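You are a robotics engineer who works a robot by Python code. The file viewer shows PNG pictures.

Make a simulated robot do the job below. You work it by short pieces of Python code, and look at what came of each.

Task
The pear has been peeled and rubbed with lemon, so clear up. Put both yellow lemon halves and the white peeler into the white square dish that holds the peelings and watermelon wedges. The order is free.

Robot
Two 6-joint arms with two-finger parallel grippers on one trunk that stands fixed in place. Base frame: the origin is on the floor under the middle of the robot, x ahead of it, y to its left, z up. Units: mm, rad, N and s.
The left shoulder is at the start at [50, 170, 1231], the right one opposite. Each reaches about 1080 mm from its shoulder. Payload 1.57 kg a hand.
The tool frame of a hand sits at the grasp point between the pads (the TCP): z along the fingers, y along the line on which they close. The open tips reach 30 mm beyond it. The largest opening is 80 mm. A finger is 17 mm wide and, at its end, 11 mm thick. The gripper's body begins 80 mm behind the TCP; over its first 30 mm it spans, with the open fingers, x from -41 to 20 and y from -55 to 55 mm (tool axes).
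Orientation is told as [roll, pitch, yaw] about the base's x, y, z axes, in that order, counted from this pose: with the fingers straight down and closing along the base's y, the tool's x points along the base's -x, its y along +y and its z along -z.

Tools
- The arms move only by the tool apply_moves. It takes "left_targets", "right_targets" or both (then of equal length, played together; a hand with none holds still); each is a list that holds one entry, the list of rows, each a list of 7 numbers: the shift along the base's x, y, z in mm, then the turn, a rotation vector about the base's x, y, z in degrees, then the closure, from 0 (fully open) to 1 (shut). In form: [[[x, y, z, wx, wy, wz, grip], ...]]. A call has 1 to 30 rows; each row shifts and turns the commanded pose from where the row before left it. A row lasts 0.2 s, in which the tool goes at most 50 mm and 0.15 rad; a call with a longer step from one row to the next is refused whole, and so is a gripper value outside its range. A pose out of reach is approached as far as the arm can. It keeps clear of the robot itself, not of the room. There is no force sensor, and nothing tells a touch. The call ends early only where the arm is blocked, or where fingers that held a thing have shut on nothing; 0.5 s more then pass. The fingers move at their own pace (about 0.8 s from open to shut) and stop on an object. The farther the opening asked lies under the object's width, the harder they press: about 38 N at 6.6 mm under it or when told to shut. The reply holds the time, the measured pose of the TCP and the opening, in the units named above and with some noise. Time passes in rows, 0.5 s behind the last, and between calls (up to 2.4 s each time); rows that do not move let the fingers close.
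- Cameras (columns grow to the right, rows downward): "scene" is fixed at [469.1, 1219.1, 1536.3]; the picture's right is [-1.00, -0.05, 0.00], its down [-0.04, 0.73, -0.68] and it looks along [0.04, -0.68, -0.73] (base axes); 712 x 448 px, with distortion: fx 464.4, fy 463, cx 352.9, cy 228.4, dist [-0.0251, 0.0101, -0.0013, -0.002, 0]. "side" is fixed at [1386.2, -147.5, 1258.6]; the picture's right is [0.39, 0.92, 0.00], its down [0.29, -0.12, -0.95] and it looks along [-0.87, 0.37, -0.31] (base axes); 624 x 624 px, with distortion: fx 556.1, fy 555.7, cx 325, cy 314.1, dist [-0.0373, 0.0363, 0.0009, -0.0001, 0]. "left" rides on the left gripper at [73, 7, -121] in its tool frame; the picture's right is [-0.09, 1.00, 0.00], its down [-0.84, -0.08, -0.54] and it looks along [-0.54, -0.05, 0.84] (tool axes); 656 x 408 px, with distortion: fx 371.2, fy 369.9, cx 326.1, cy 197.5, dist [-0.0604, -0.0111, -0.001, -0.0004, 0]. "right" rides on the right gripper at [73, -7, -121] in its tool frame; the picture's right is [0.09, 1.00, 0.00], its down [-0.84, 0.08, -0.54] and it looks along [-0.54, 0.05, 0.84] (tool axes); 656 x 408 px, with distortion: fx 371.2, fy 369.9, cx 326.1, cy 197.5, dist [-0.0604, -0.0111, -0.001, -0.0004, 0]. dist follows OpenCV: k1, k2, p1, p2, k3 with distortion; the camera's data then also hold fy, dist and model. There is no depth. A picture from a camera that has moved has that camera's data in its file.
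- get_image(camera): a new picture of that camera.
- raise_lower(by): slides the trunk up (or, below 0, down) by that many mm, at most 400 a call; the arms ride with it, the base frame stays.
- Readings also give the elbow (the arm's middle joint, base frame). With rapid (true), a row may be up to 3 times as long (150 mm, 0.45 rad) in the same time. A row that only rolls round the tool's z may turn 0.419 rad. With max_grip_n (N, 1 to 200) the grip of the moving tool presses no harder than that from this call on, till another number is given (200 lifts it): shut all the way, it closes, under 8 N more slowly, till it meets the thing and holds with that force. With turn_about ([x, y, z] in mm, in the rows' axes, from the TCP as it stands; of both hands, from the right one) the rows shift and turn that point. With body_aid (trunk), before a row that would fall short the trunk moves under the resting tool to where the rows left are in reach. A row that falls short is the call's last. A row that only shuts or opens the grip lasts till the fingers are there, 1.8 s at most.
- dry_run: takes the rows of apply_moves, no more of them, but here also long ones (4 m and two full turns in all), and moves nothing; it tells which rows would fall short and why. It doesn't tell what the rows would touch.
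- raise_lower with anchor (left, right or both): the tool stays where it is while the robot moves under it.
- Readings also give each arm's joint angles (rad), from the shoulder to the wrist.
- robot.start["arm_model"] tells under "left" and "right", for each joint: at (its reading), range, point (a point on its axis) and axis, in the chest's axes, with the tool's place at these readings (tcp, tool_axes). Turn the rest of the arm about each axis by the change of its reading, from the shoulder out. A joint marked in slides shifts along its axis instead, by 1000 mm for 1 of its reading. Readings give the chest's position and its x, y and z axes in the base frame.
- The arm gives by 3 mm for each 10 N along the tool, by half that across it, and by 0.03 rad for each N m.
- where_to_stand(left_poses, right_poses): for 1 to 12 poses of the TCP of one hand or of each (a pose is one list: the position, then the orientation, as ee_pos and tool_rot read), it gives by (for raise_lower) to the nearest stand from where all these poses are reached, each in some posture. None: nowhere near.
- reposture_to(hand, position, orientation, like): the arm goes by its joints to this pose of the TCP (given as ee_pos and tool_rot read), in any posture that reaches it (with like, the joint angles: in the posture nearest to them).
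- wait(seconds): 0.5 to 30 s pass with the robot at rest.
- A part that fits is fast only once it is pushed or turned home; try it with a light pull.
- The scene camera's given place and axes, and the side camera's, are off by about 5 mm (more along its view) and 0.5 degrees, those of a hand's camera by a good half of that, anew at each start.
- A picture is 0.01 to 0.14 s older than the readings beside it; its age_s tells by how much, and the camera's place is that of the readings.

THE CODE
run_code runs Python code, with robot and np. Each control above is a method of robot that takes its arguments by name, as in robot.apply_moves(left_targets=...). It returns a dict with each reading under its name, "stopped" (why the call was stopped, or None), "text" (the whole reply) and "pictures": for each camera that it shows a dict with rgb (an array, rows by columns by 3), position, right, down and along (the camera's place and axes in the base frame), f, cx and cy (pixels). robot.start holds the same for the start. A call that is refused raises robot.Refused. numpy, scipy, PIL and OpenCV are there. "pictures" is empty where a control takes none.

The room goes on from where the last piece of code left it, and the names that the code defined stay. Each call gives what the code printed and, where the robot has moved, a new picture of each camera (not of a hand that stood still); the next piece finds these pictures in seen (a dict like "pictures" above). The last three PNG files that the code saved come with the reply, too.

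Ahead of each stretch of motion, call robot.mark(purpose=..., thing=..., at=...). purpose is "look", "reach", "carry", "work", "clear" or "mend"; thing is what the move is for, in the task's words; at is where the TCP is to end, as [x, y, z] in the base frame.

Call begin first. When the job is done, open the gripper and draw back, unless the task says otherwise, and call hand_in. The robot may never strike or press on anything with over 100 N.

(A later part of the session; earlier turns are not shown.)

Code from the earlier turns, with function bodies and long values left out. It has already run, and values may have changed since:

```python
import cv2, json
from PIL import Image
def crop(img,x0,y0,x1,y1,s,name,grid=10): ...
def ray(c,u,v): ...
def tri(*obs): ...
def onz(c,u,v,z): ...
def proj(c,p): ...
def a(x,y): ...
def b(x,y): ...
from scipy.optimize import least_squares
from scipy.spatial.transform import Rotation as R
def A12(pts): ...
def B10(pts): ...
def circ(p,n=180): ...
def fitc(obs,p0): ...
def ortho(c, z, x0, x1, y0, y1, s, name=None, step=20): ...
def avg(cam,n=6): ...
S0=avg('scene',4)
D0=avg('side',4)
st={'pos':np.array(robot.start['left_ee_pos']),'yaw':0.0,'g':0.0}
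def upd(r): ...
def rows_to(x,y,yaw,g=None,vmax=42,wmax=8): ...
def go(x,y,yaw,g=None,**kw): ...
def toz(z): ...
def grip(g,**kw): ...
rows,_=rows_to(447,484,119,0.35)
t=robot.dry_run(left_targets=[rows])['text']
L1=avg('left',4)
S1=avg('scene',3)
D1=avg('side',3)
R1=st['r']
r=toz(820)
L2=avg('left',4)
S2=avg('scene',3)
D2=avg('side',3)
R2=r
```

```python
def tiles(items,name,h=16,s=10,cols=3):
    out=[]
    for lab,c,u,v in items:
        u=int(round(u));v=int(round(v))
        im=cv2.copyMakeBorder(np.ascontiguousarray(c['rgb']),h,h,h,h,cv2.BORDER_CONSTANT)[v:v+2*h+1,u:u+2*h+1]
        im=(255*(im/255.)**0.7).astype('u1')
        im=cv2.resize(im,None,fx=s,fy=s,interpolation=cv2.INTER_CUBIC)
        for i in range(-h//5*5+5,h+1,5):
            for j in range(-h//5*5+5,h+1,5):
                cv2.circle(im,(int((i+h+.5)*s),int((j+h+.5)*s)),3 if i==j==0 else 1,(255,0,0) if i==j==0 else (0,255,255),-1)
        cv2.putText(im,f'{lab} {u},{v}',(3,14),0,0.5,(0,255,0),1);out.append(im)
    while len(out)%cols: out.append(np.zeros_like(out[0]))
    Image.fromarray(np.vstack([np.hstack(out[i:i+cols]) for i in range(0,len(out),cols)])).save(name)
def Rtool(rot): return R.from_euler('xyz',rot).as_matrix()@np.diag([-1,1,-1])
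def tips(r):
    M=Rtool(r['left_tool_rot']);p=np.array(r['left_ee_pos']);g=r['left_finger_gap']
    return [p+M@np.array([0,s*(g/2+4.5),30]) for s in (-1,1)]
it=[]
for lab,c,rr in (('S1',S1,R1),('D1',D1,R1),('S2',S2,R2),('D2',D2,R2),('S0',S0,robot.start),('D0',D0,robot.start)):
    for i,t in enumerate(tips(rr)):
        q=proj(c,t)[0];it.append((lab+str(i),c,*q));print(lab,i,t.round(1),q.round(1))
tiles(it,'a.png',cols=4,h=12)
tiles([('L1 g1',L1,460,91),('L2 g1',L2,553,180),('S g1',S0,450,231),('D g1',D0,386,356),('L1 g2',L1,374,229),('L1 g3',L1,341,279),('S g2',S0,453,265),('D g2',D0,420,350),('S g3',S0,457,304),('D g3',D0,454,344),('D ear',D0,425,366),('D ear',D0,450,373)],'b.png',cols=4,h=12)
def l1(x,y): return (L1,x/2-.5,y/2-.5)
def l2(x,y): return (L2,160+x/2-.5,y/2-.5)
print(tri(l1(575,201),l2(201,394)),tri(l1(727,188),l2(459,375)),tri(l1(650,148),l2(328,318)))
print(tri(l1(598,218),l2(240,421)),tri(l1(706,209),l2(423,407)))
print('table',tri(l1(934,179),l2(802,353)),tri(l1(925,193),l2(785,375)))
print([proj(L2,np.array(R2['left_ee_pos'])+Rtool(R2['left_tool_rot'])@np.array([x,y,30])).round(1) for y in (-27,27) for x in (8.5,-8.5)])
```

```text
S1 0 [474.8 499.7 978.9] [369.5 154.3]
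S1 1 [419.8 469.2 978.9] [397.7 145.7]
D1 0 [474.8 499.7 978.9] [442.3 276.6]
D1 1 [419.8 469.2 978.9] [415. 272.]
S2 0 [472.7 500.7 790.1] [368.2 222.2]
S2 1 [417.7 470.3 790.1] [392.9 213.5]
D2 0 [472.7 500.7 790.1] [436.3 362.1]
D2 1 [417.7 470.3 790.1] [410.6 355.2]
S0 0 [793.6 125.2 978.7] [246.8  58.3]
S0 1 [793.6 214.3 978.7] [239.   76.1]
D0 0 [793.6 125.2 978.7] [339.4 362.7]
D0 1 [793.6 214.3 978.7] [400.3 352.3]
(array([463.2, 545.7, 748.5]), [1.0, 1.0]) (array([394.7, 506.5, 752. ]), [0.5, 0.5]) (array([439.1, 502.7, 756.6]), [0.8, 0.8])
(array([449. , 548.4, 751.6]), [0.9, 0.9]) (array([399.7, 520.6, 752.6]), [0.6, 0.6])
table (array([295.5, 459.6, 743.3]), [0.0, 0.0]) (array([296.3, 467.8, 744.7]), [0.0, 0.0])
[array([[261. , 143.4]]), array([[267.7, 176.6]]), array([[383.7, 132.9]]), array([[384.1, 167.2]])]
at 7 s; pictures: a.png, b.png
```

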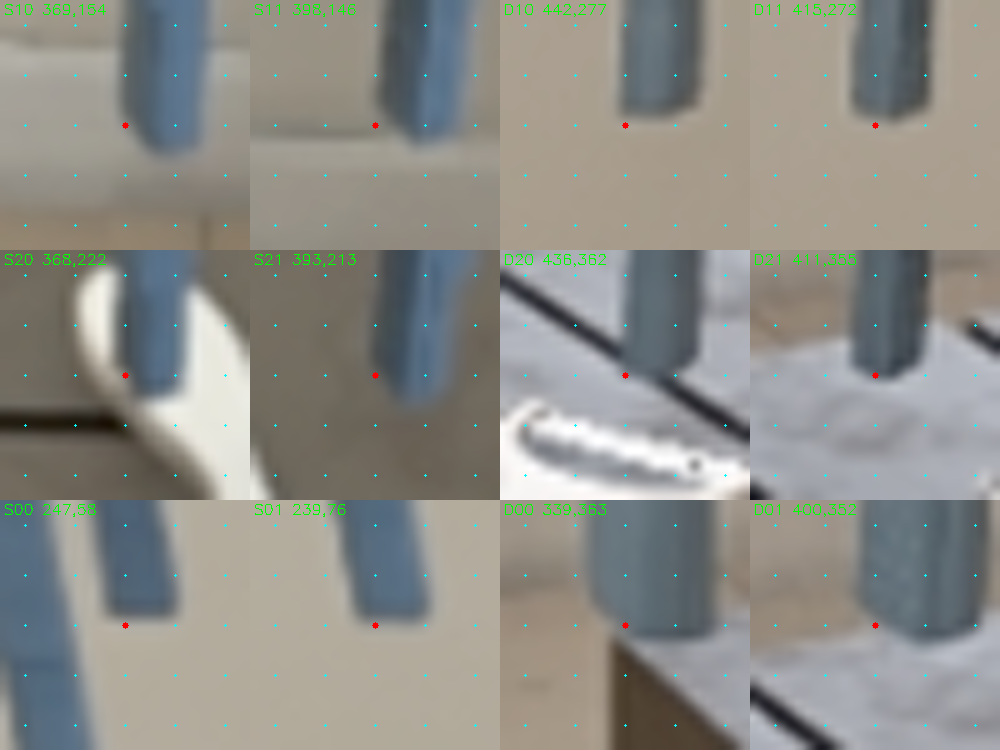

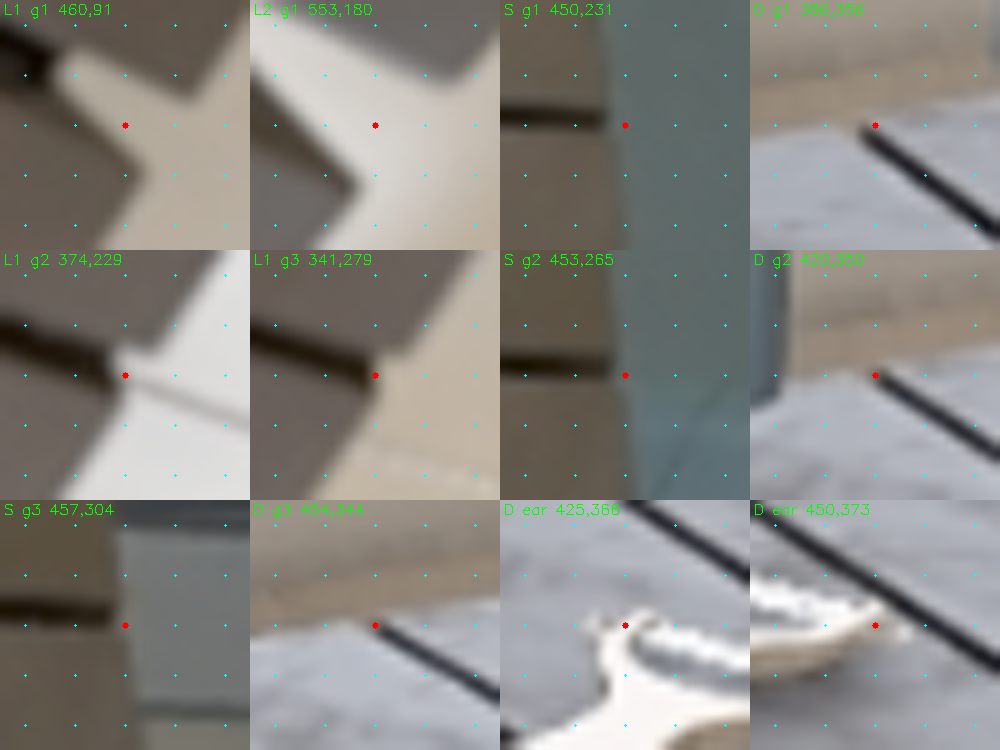

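```python
def corr(c,p):
    M=np.stack([c['right'],c['down'],c['along']],1).astype(float)
    M2=M@R.from_rotvec(np.radians(p[3:6])).as_matrix()
    d=dict(c);d['position']=np.array(c['position'])+M@p[:3];d['right'],d['down'],d['along']=M2.T
    return d
known=[]
for k,c,rr,uv in (('S',S0,R1,[(372.7,154.7),(401.7,145.7)]),('D',D0,R1,[(445.4,275.6),(416.5,270.8)]),('S',S0,R2,[(370.5,222.3),(396.4,213.8)]),('D',D0,R2,[(439.6,361),(412.3,354.1)]),('S',S0,robot.start,[(248.7,56.3),(240.8,74.6)]),('D',D0,robot.start,[(341.8,362.4),(404.5,351.7)])):
    known.append((k,c,np.array(tips(rr)),np.mean(uv,0),0.7))
known.append(('L',L2,np.array([np.array(R2['left_ee_pos'])+Rtool(R2['left_tool_rot'])@np.array([x,y,30]) for y in (-28,28) for x in (8.5,-8.5)]),np.mean([(257,140),(388,128.5),(264,172),(387.5,161)],0),2.0))
def ob(k,t): return (k,)+tuple(t)
F={
'earL':[ob('L',l1(575,201)),ob('L',l2(201,394)),('S',S0,350+355/14-.5,200+745/14-.5),('D',D0,453.5,373.5)],
'earR':[ob('L',l1(727,188)),ob('L',l2(459,375)),('S',S0,350+803/14-.5,200+588/14-.5),('D',D0,421.3,365.4)],
'arch':[ob('L',l1(650,148)),ob('L',l2(328,318)),('S',S0,350+520/14-.5,200+540/14-.5)],
'tipL':[ob('L',l1(598,218)),ob('L',l2(240,421)),('S',S0,350+450/14-.5,200+772/14-.5)],
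'tipR':[ob('L',l1(706,209)),ob('L',l2(423,407)),('S',S0,350+768/14-.5,200+645/14-.5)],
'hole':[ob('L',l2(285,7)),('S',S0,350+278/14-.5,200+215/14-.5),('D',D0,390+97/4-.5,300+339/4-.5)],
'g1':[('L',L1,464.5,92.5),('L',L2,556.2,181.3),('S',S0,448.6,230.3),('D',D0,384.3,356.1)],
'g2':[('L',L1,375.6,229.2),('S',S0,452.1,264.3),('D',D0,419.8,349.6)],
'g3':[('L',L1,343,279),('S',S0,456.3,302.8),('D',D0,453.8,343.7)],
'tc':[('S',S0,445,194),('D',D0,338,364)],
'lem2':[ob('L',l1(62,68)),('S',S0,235+380/12-.5,185+683/12-.5),('D',D0,465+737/10-.5,375+260/10-.5)],
'lem1':[('S',S0,235+338/12-.5,185+208/12-.5),('D',D0,465+322/10-.5,375+466/10-.5)],
}
def BA():
    names=list(F);X0=np.array([tri(*[o[1:] for o in F[n]])[0] for n in names])
    idx={'S':0,'D':6,'L':12}
    sig=np.r_[4,4,8,.4,.4,.4,4,4,8,.4,.4,.4,2,2,3,.25,.25,.25]
    def f(x):
        out=[x[:18]/sig]
        for k,c,pts,uv,s in known: out.append((proj(corr(c,x[idx[k]:idx[k]+6]),pts).mean(0)-uv)/s)
        for i,n in enumerate(names):
            for k,c,u,v in F[n]: out.append((proj(corr(c,x[idx[k]:idx[k]+6]),x[18+3*i:21+3*i])[0]-[u,v])/(1.0 if k=='L' else .6))
        return np.concatenate(out)
    s=least_squares(f,np.r_[np.zeros(18),X0.ravel()],loss='soft_l1')
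    sd=np.sqrt(np.diag(np.linalg.inv(s.jac.T@s.jac)))
    for i,n in enumerate(names): print(n,s.x[18+3*i:21+3*i].round(1),sd[18+3*i:21+3*i].round(1))
    print(s.x[:18].reshape(3,6).round(2),np.sqrt((s.fun**2).mean()),np.abs(s.fun).max())
    return {k:s.x[i:i+6] for k,i in idx.items()}
C=BA()
ortho(corr(L2,C['L']),755,360,520,400,580,5,'c.png',10)
crop(D0['rgb'],400,355,460,400,16,'a.png',5)
```

```text
earL [460.1 549.2 745.1] [1.  1.2 1.8]
earR [390.4 511.1 744.5] [1.2 1.2 1.9]
arch [435.6 507.6 748.4] [0.9 1.1 1.9]
tipL [445.5 553.7 744.4] [1.  1.3 1.8]
tipR [395.6 525.3 745.4] [1.1 1.2 1.8]
hole [476.6 438.6 750.4] [0.9 1.  1.6]
g1 [291.6 466.5 738.8] [1.7 1.2 1.8]
g2 [306.9 619.3 799.9] [2.  2.6 3.1]
g3 [305.6 707.6 794.3] [2.1 3.1 4.1]
tc [291.2 345.4 740.6] [2.1 1.9 2.2]
lem2 [694.8 567.3 787.1] [1.3 1.5 1.6]
lem1 [725.4 446.8 787.3] [1.6 1.7 1.6]
[[-2.88 -1.11  9.39 -0.04 -0.16 -0.16]
 [-2.79  0.82 -0.9   0.04 -0.11  0.33]
 [-1.63  0.67  5.09 -0.17  0.61 -0.16]] 6.951640284143444 39.29727230214856
at 7 s; pictures: c.png, a.png
```

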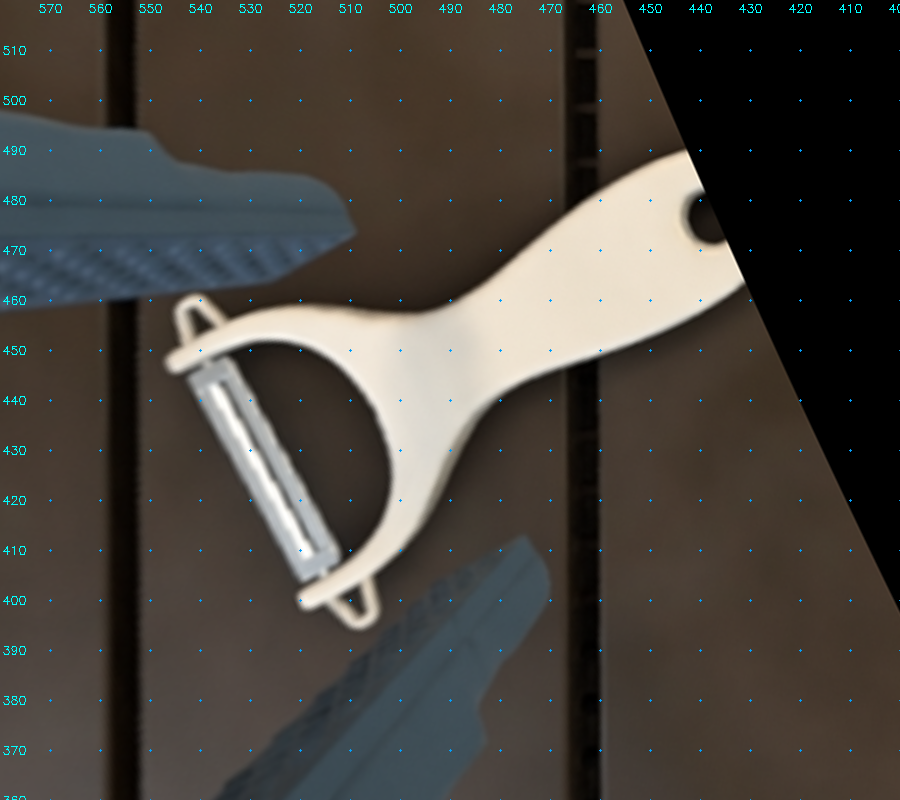

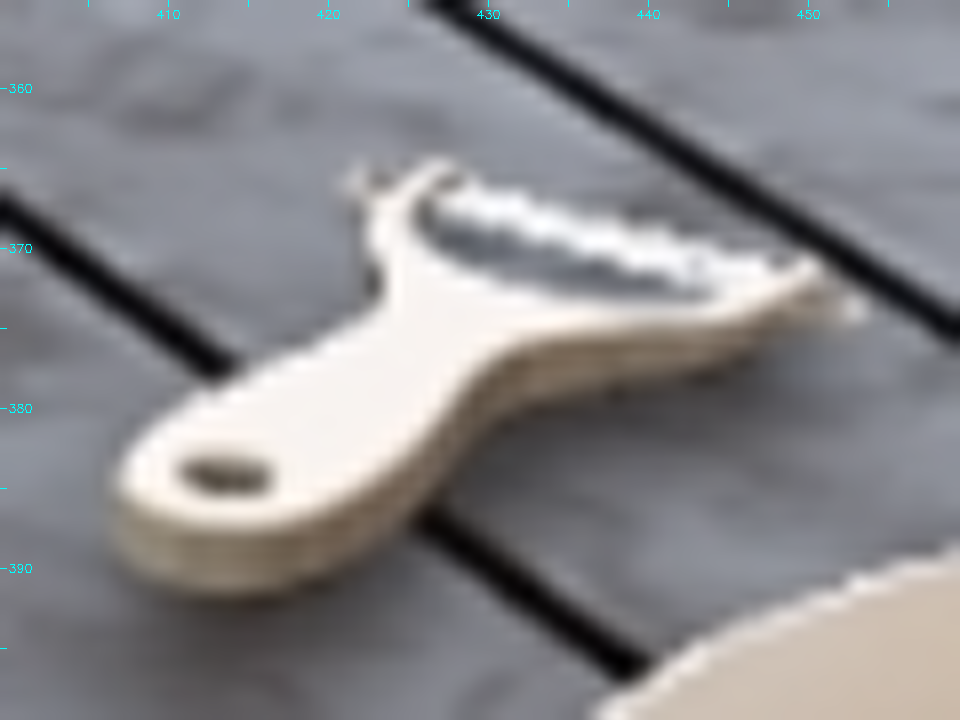

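```python
F['g2']=[('S',S0,452.1,264.3),('D',D0,419.8,349.6)]
F['g3']=[('L',L1,375.6,229.2),('S',S0,456.3,302.8),('D',D0,453.8,343.7)]
C=BA()
ortho(corr(L2,C['L']),751,360,520,400,580,5,'c.png',10)
Sc=corr(S0,C['S']);Dc=corr(D0,C['D'])
print(onz(Dc,413.5,391.3,739),onz(Dc,413.5,387,751))
crop(D0['rgb'],490,325,615,392,8,'a.png',5)
crop(L1['rgb'],65,140,305,320,4,'b.png',10)
```

```text
earL [460.6 549.6 745.4] [1.  1.2 1.6]
earR [390.2 512.  744.4] [1.1 1.1 1.6]
arch [435.7 508.2 748.5] [0.9 1.1 1.8]
tipL [446.1 554.4 744.7] [1.  1.3 1.7]
tipR [395.7 526.2 745.8] [1.1 1.2 1.7]
hole [476.4 438.3 749.7] [0.9 0.9 1.6]
g1 [291.  467.9 738.9] [1.6 1.1 1.7]
g2 [291.9 568.9 738.8] [1.7 1.7 1.9]
g3 [292.4 669.6 738.7] [1.6 1.7 1.8]
tc [290.6 344.9 739.6] [2.1 1.9 2.1]
lem2 [696.  566.1 787.1] [1.3 1.5 1.6]
lem1 [725.8 446.2 787.1] [1.6 1.7 1.5]
[[-2.61 -3.43  7.2  -0.17 -0.18 -0.1 ]
 [-1.2  -0.35 -0.67 -0.04 -0.2   0.39]
 [-0.98  0.38  3.92 -0.37  0.31  0.21]] 0.44717285453889 1.4904108259697475
[486.8 430.8 739. ] [490.2 428.  751. ]
at 7 s; pictures: c.png, a.png, b.png
```

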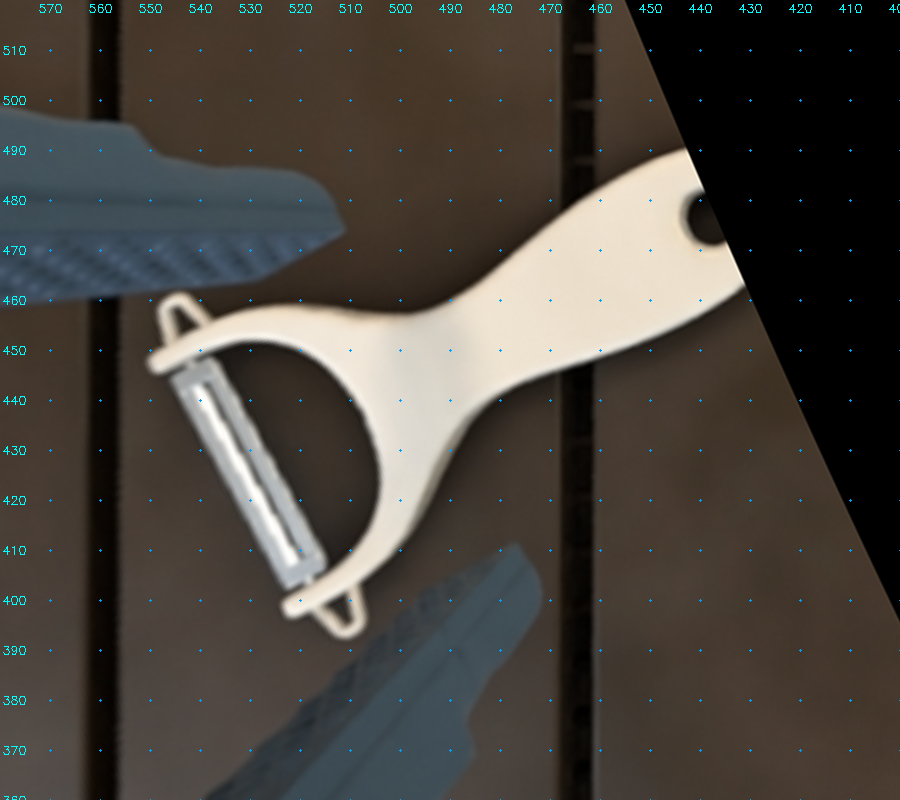

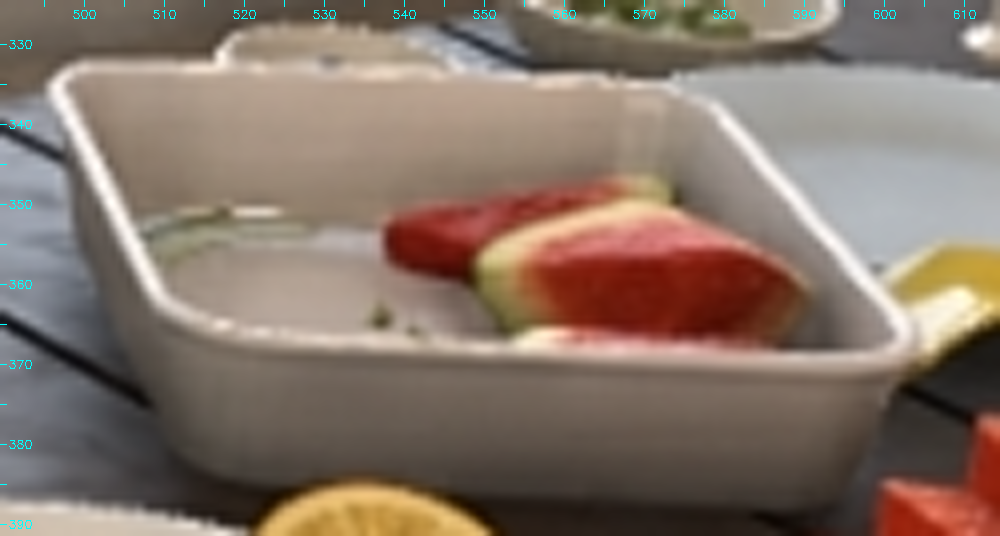

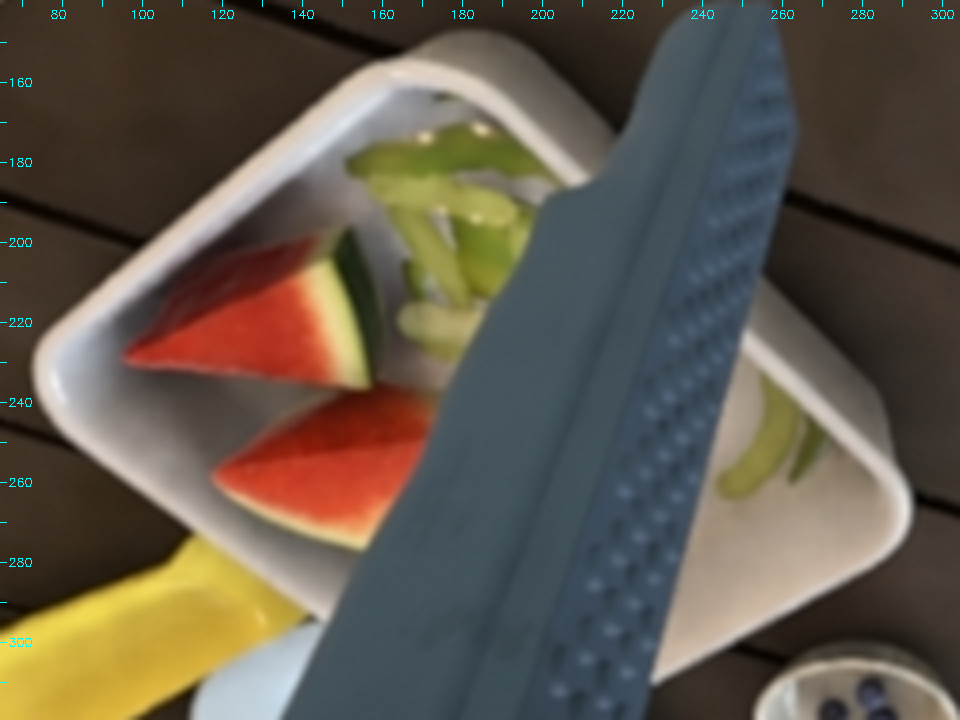

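```python
robot.mark(purpose='reach',thing='white peeler',at=[452,481,771.5])
go(452.5,480.7,119)
toz(771.5)
r=grip(1.0,max_grip_n=20)
L3=avg('left',2);D3=avg('side',2)
crop(D3['rgb'],395,340,470,400,12,'a.png',5)
```

```text
t 7.6 pos [452.8, 480.5, 821.5] rot [  0.1   0.2 118.9] gap 53.9 stopped None
t 8.7 pos [453.3, 480.0, 769.9] rot [  0.1   0.2 118.9] gap 53.9 stopped None
t 10.6 pos [453.2, 481.4, 771.3] rot [  0.1  -0.1 119.1] gap 24.8 stopped None
at 11 s; pictures: scene, right, left, side, a.png
```

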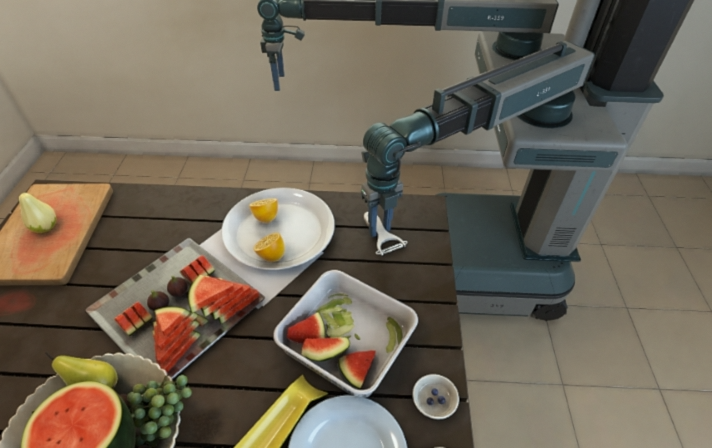

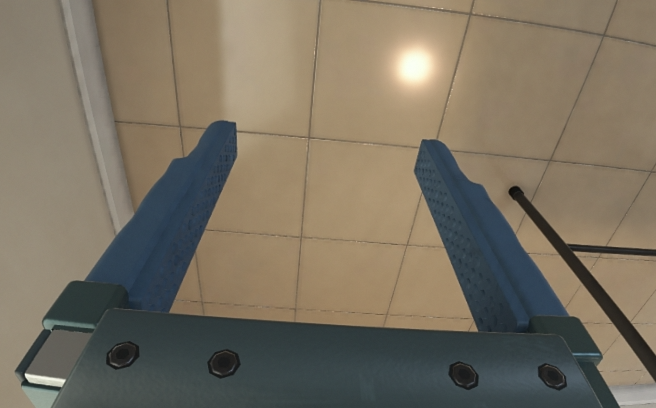

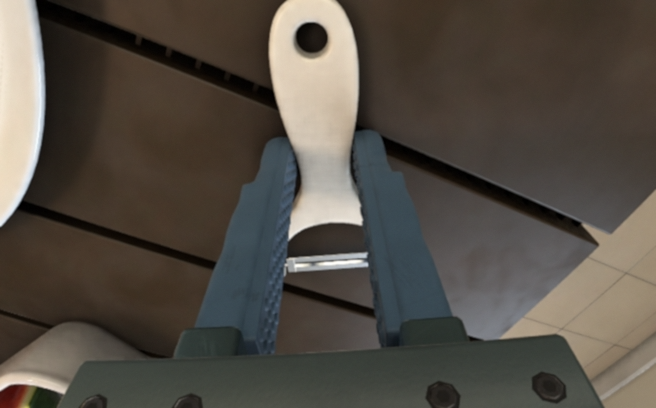

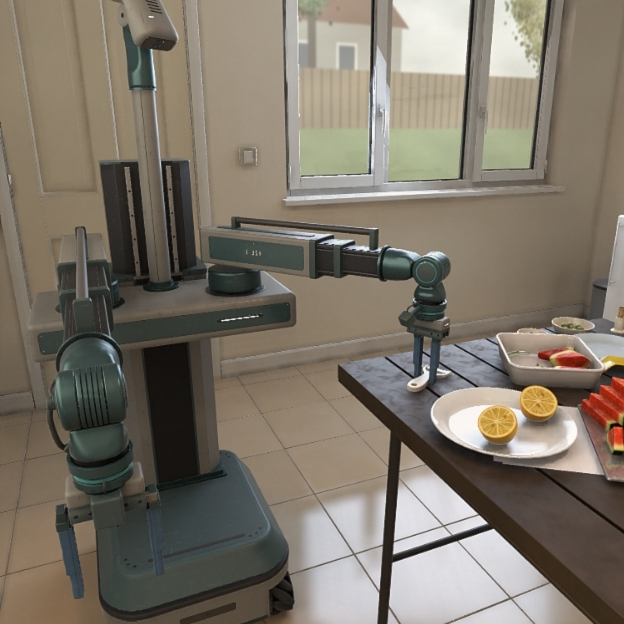

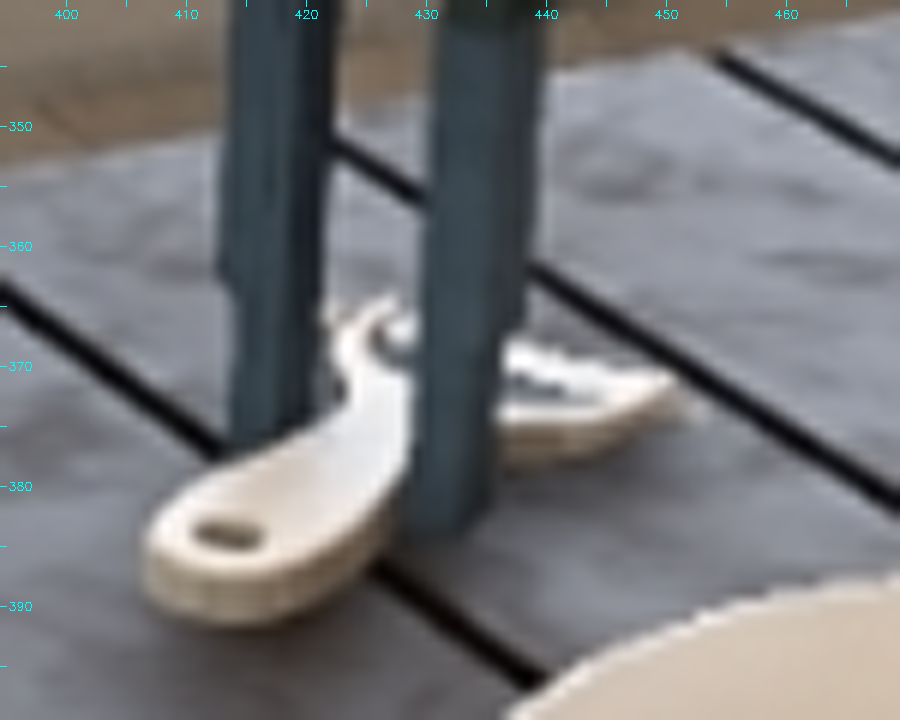

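```python
L1c=corr(L1,C['L'])
def sa(x,y): return (Sc,210+x/4-.5,170+y/4-.5)
def dd(x,y): return (Dc,490+x/8-.5,325+y/8-.5)
def ll(x,y): return (L1c,65+x/4-.5,140+y/4-.5)
# rim fit: rounded square
def rsq(p,n=200):
    cx,cy,z,ang,hw,r=p;pts=[]
    for k,(sx,sy) in enumerate(((1,1),(-1,1),(-1,-1),(1,-1))):
        th=np.linspace(k*np.pi/2,(k+1)*np.pi/2,40)
        pts+=list(np.stack([sx*(hw-r)+r*np.cos(th),sy*(hw-r)+r*np.sin(th)],1))
    pts=np.array(pts+[pts[0]]);c,s=np.cos(np.radians(ang)),np.sin(np.radians(ang))
    q=pts@np.array([[c,s],[-s,c]])+[cx,cy]
    return np.c_[q,np.full(len(q),z)]
def dpoly(q,u):
    a_=q[:-1];d=q[1:]-a_;t=np.clip(((u-a_)*d).sum(1)/((d*d).sum(1)+1e-9),0,1)
    return np.linalg.norm(a_+d*t[:,None]-u,axis=1).min()
rim=[sa(497,400),sa(660,474),sa(831,598),sa(745,762),sa(255,665),sa(355,523),dd(48,92),dd(300,65),dd(600,76),dd(815,210),dd(914,332),dd(100,210),ll(33,370),ll(200,188),ll(200,532),ll(913,515),ll(780,618)]
s=least_squares(lambda p:[dpoly(proj(c,rsq(p)),np.array([u,v])) for c,u,v in rim],[508,765,790,-31,106,25]);print(s.x,np.abs(s.fun).mean());dish=s.x
def uv(p):
    c,s=np.cos(np.radians(dish[3])),np.sin(np.radians(dish[3]));d=np.array(p)[:2]-dish[:2]
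    return np.array([d[0]*c+d[1]*s,-d[0]*s+d[1]*c]).round(1)
def xy(u,v):
    c,s=np.cos(np.radians(dish[3])),np.sin(np.radians(dish[3]))
    return dish[:2]+np.array([u*c-v*s,u*s+v*c])
for n,o in (('w1 tip',(sa(662,723),dd(386,222))),('bit',(sa(589,667),dd(380,317))),('w3 corner',(sa(433,570),ll(335,228))),('w3 tip',(sa(312,635),ll(124,358))),('w2 end',(sa(557,680),dd(478,258))),('w2 end2',(sa(368,733),dd(806,290),ll(213,478))),('peel end',(sa(715,731),ll(724,495))),('peel2',(sa(470,645),ll(398,322))),('peel3',(sa(428,565),ll(345,167)))):
    p,e=tri(*o);print(n,p,e,uv(p))
def dview(c,z,name=None,s=4,h=120):
    us=np.arange(-h,h,1/s);vs=np.arange(h,-h,-1/s);U,V=np.meshgrid(us,vs)
    co,si=np.cos(np.radians(dish[3])),np.sin(np.radians(dish[3]))
    pts=np.stack([dish[0]+U.ravel()*co-V.ravel()*si,dish[1]+U.ravel()*si+V.ravel()*co,np.full(U.size,z)],1)-np.array(c['position'])
    w=pts@np.array(c['along']);xn=pts@np.array(c['right'])/w;yn=pts@np.array(c['down'])/w
    k1,k2,p1,p2,k3=c['dist'];r2=xn**2+yn**2;rad=1+k1*r2+k2*r2**2
    u=c['f']*(xn*rad+2*p1*xn*yn+p2*(r2+2*xn**2))+c['cx'];v=c['fy']*(yn*rad+p1*(r2+2*yn**2)+2*p2*xn*yn)+c['cy']
    u[(w<=0)|(r2>2)]=-10
    im=cv2.remap(np.ascontiguousarray(c['rgb']),u.reshape(U.shape).astype('f4'),v.reshape(U.shape).astype('f4'),cv2.INTER_CUBIC)
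    for a_ in range(-100,101,20):
        cv2.putText(im,str(a_),(int((a_+h)*s)-10,12),0,.4,(0,255,255),1);cv2.putText(im,str(a_),(2,int((h-a_)*s)+4),0,.4,(0,255,255),1)
        for b_ in range(-100,101,20): cv2.circle(im,(int((a_+h)*s),int((h-b_)*s)),1,(0,160,255),-1)
    q=np.array([uv(p) for p in rsq(dish)]);cv2.polylines(im,[np.c_[(q[:,0]+h)*s,(h-q[:,1])*s].astype('i4')],True,(255,0,255),1)
    if name: Image.fromarray(im).save(name)
    return im
dview(Sc,744,'a.png');dview(Sc,765,'b.png');dview(L1c,744,'c.png');
```

```text
[511.96449696 763.83131131 783.55419322 -32.99597813 108.00079123
  43.08301486] 1.4052099100328996
w1 tip [455.6 793.8 755.1] [0.2, 0.2] [-63.6  -5.6]
bit [491.  760.2 744.2] [0.2, 0.2] [-15.6 -14.5]
w3 corner [570.8 719.7 760.2] [1.7, 1.7] [73.4 -5. ]
w3 tip [618.2 773.4 784.3] [0.4, 0.4] [83.9 65.9]
w2 end [505.2 779.9 764.8] [0.5, 0.5] [-14.4   9.8]
w2 end2 [587.4 817.5 779.5] [1.5, 1.3, 2.1] [34.  86.1]
peel end [431.7 790.9 744.6] [1.2, 1.2] [-82.1 -21. ]
peel2 [549.3 755.2 751.2] [1.2, 1.2] [36.  13.1]
peel3 [575.3 707.9 745.9] [1.7, 1.7] [ 83.6 -12.4]
at 11 s; pictures: a.png, b.png, c.png
```

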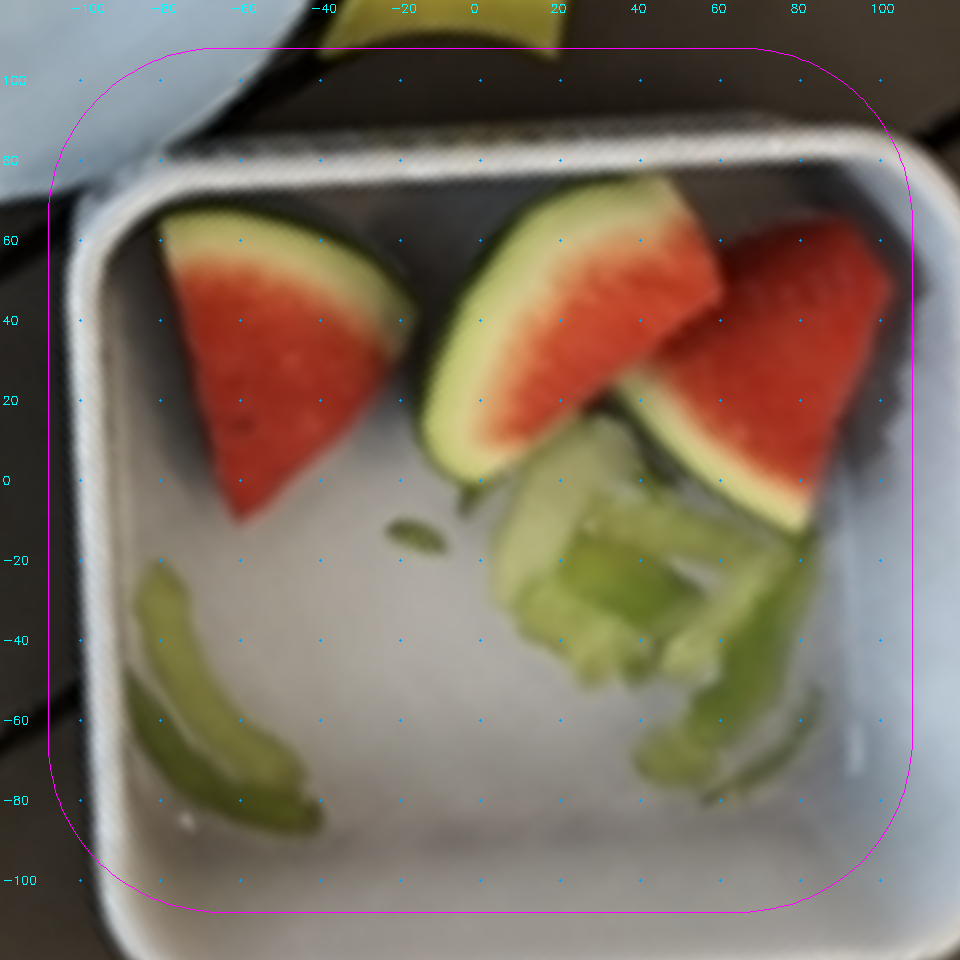

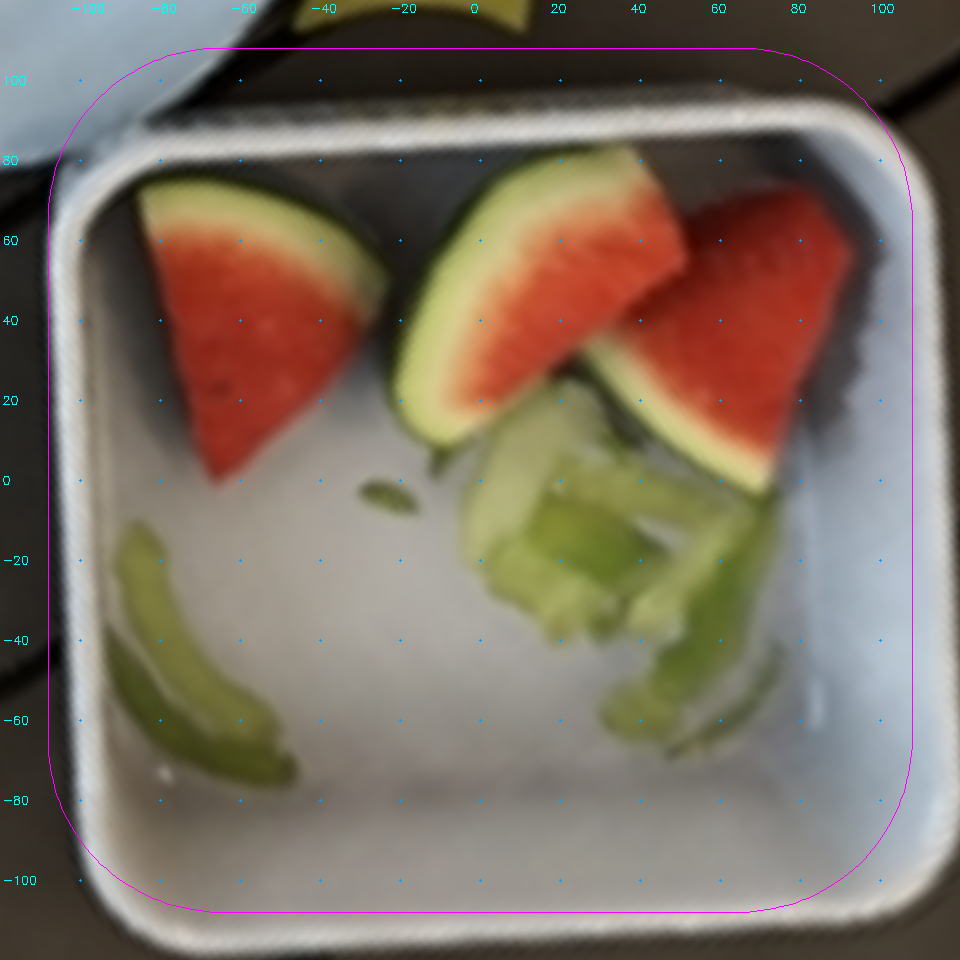

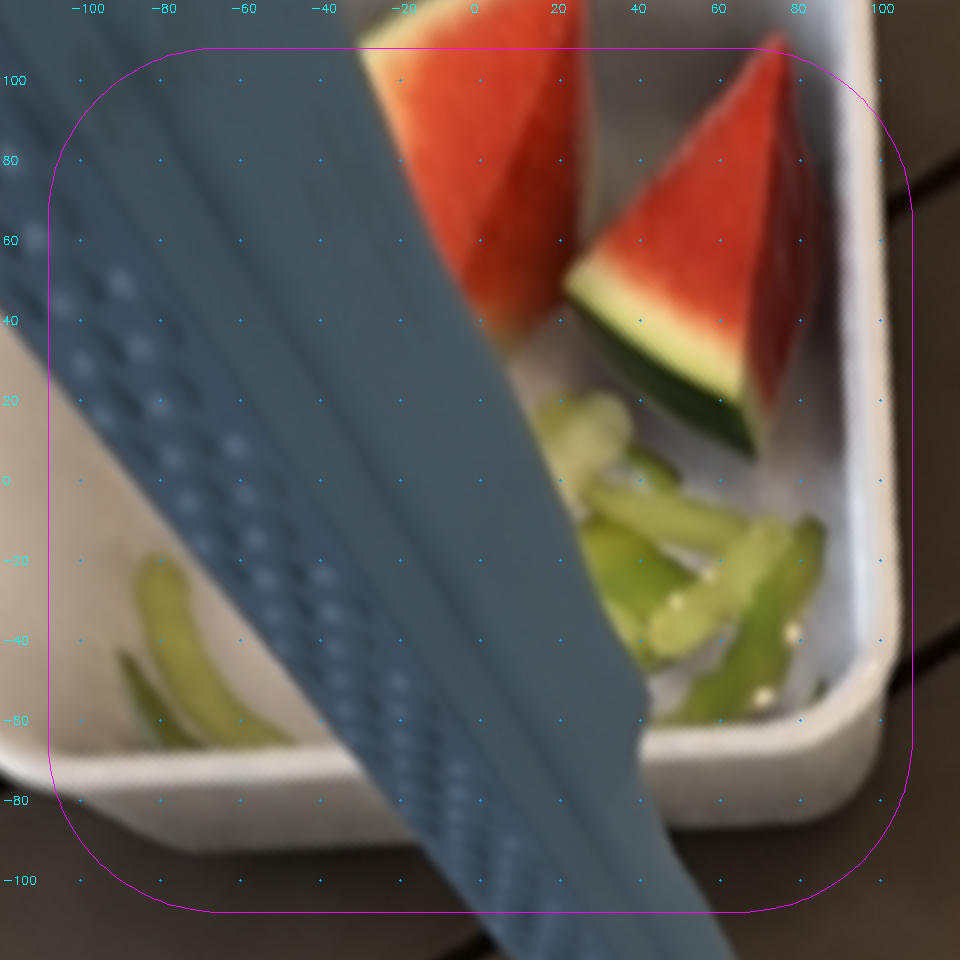

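```python
def rsq(p,n=200):
    cx,cy,z,ang,hw,r,hv=p;pts=[]
    for k,(sx,sy) in enumerate(((1,1),(-1,1),(-1,-1),(1,-1))):
        th=np.linspace(k*np.pi/2,(k+1)*np.pi/2,40)
        pts+=list(np.stack([sx*(hw-r)+r*np.cos(th),sy*(hv-r)+r*np.sin(th)],1))
    pts=np.array(pts+[pts[0]]);c,s=np.cos(np.radians(ang)),np.sin(np.radians(ang))
    q=pts@np.array([[c,s],[-s,c]])+[cx,cy]
    return np.c_[q,np.full(len(q),z)]
s=least_squares(lambda p:[dpoly(proj(c,rsq(p)),np.array([u,v])) for c,u,v in rim],[508,765,790,-31,106,25,104],loss='soft_l1');print(s.x,s.fun.round(1));dish=s.x
for n,o in (('w1 tip',(sa(662,723),dd(386,222))),('w3 corner',(sa(433,570),ll(305,268))),('w2 end',(sa(557,680),dd(478,258))),('peel2',(sa(470,645),ll(398,322)))):
    p,e=tri(*o);print(n,p,e,uv(p))
dview(Sc,744,'a.png');dview(Sc,dish[2],'b.png')
L3c=corr(L3,C['L'])
for n,u,v,z in (('end',309,-4,750),('hole',311,37,750),('blade',328,268,746)): print(n,onz(L3c,u,v,z)-st['pos'])
```

```text
[511.35180407 762.88665097 786.71219181 -30.06457336 110.22520714
  37.44431409 100.56356996] [0.  0.1 0.1 0.9 0.6 1.5 0.1 0.2 0.2 0.5 1.1 0.1 0.8 0.3 0.9 0.2 0.8]
w1 tip [455.6 793.8 755.1] [0.2, 0.2] [-63.7  -1.2]
w3 corner [571.3 727.2 772.7] [3.8, 3.8] [69.8 -0.9]
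w2 end [505.2 779.9 764.8] [0.5, 0.5] [-13.8  11.6]
peel2 [549.3 755.2 751.2] [1.2, 1.2] [36.7 12.4]
end [ 29.6 -55.1 -21.3]
hole [ 23.9 -43.2 -21.3]
blade [-28.3  59.5 -25.3]
at 11 s; pictures: a.png, b.png
```

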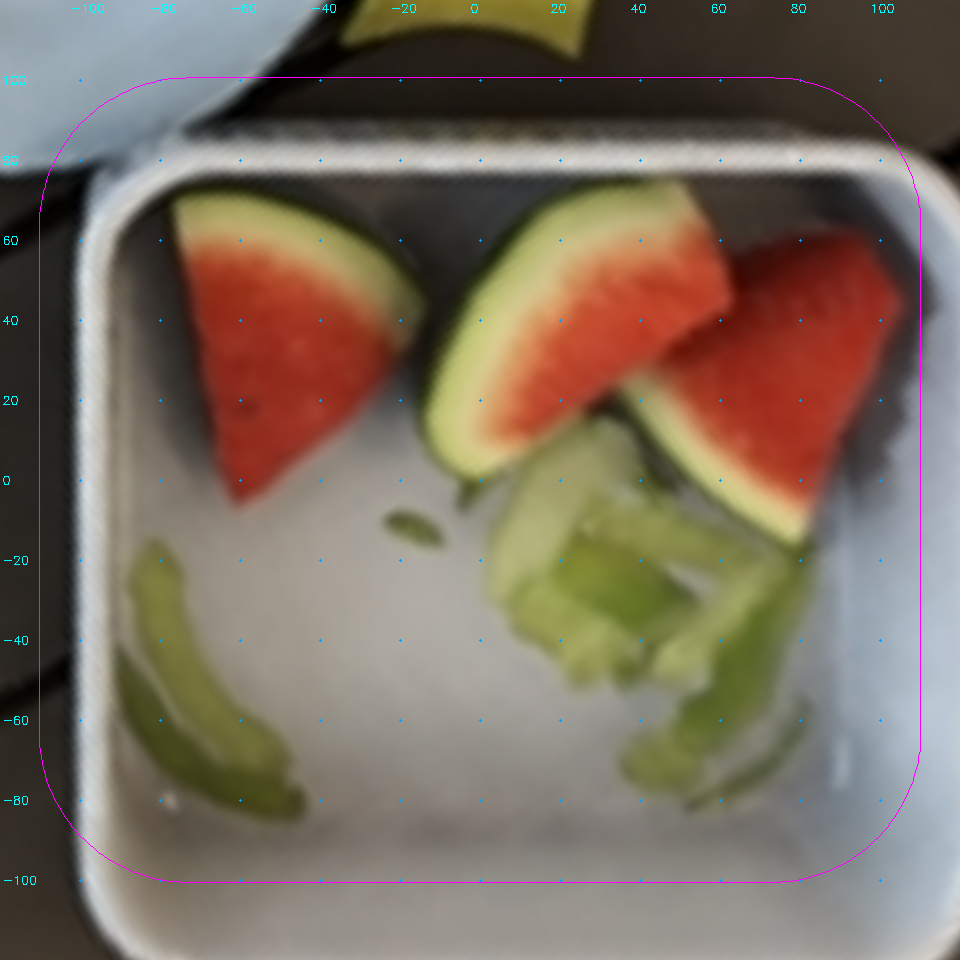

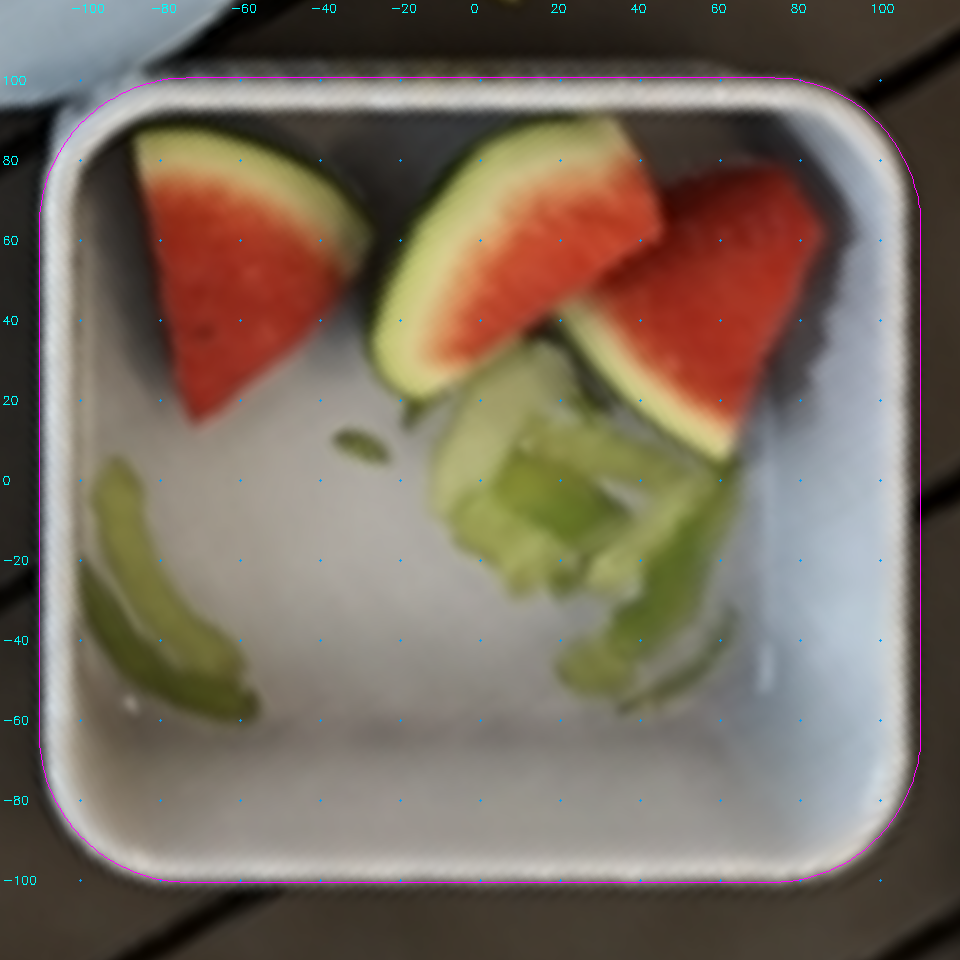

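```python
p=xy(6,-53);print(p)
robot.mark(purpose='carry',thing='white peeler',at=[float(p[0]),float(p[1]),780])
toz(850)
if st['r']['left_finger_gap']>15:
    r=go(p[0],p[1],-17)
    L4=avg('left',3);S4=avg('scene',3);D4=avg('side',3)
    L4c=corr(L4,C['L'])
    dview(L4c,745,'a.png')
    crop(L4['rgb'],0,0,656,408,1.6,'b.png',20)
    crop(S4['rgb'],260,230,430,405,5,'c.png',10)
```

```text
[489.9928596  714.01134543]
t 12.1 pos [454.6, 480.5, 849.3] rot [  0.1  -0.1 119.1] gap 24.8 stopped None
t 16.8 pos [489.1, 714.4, 849.4] rot [ -0.1  -0.1 -16.4] gap 24.8 stopped None
at 17 s; pictures: scene, right, left, side, a.png, b.png, c.png
```

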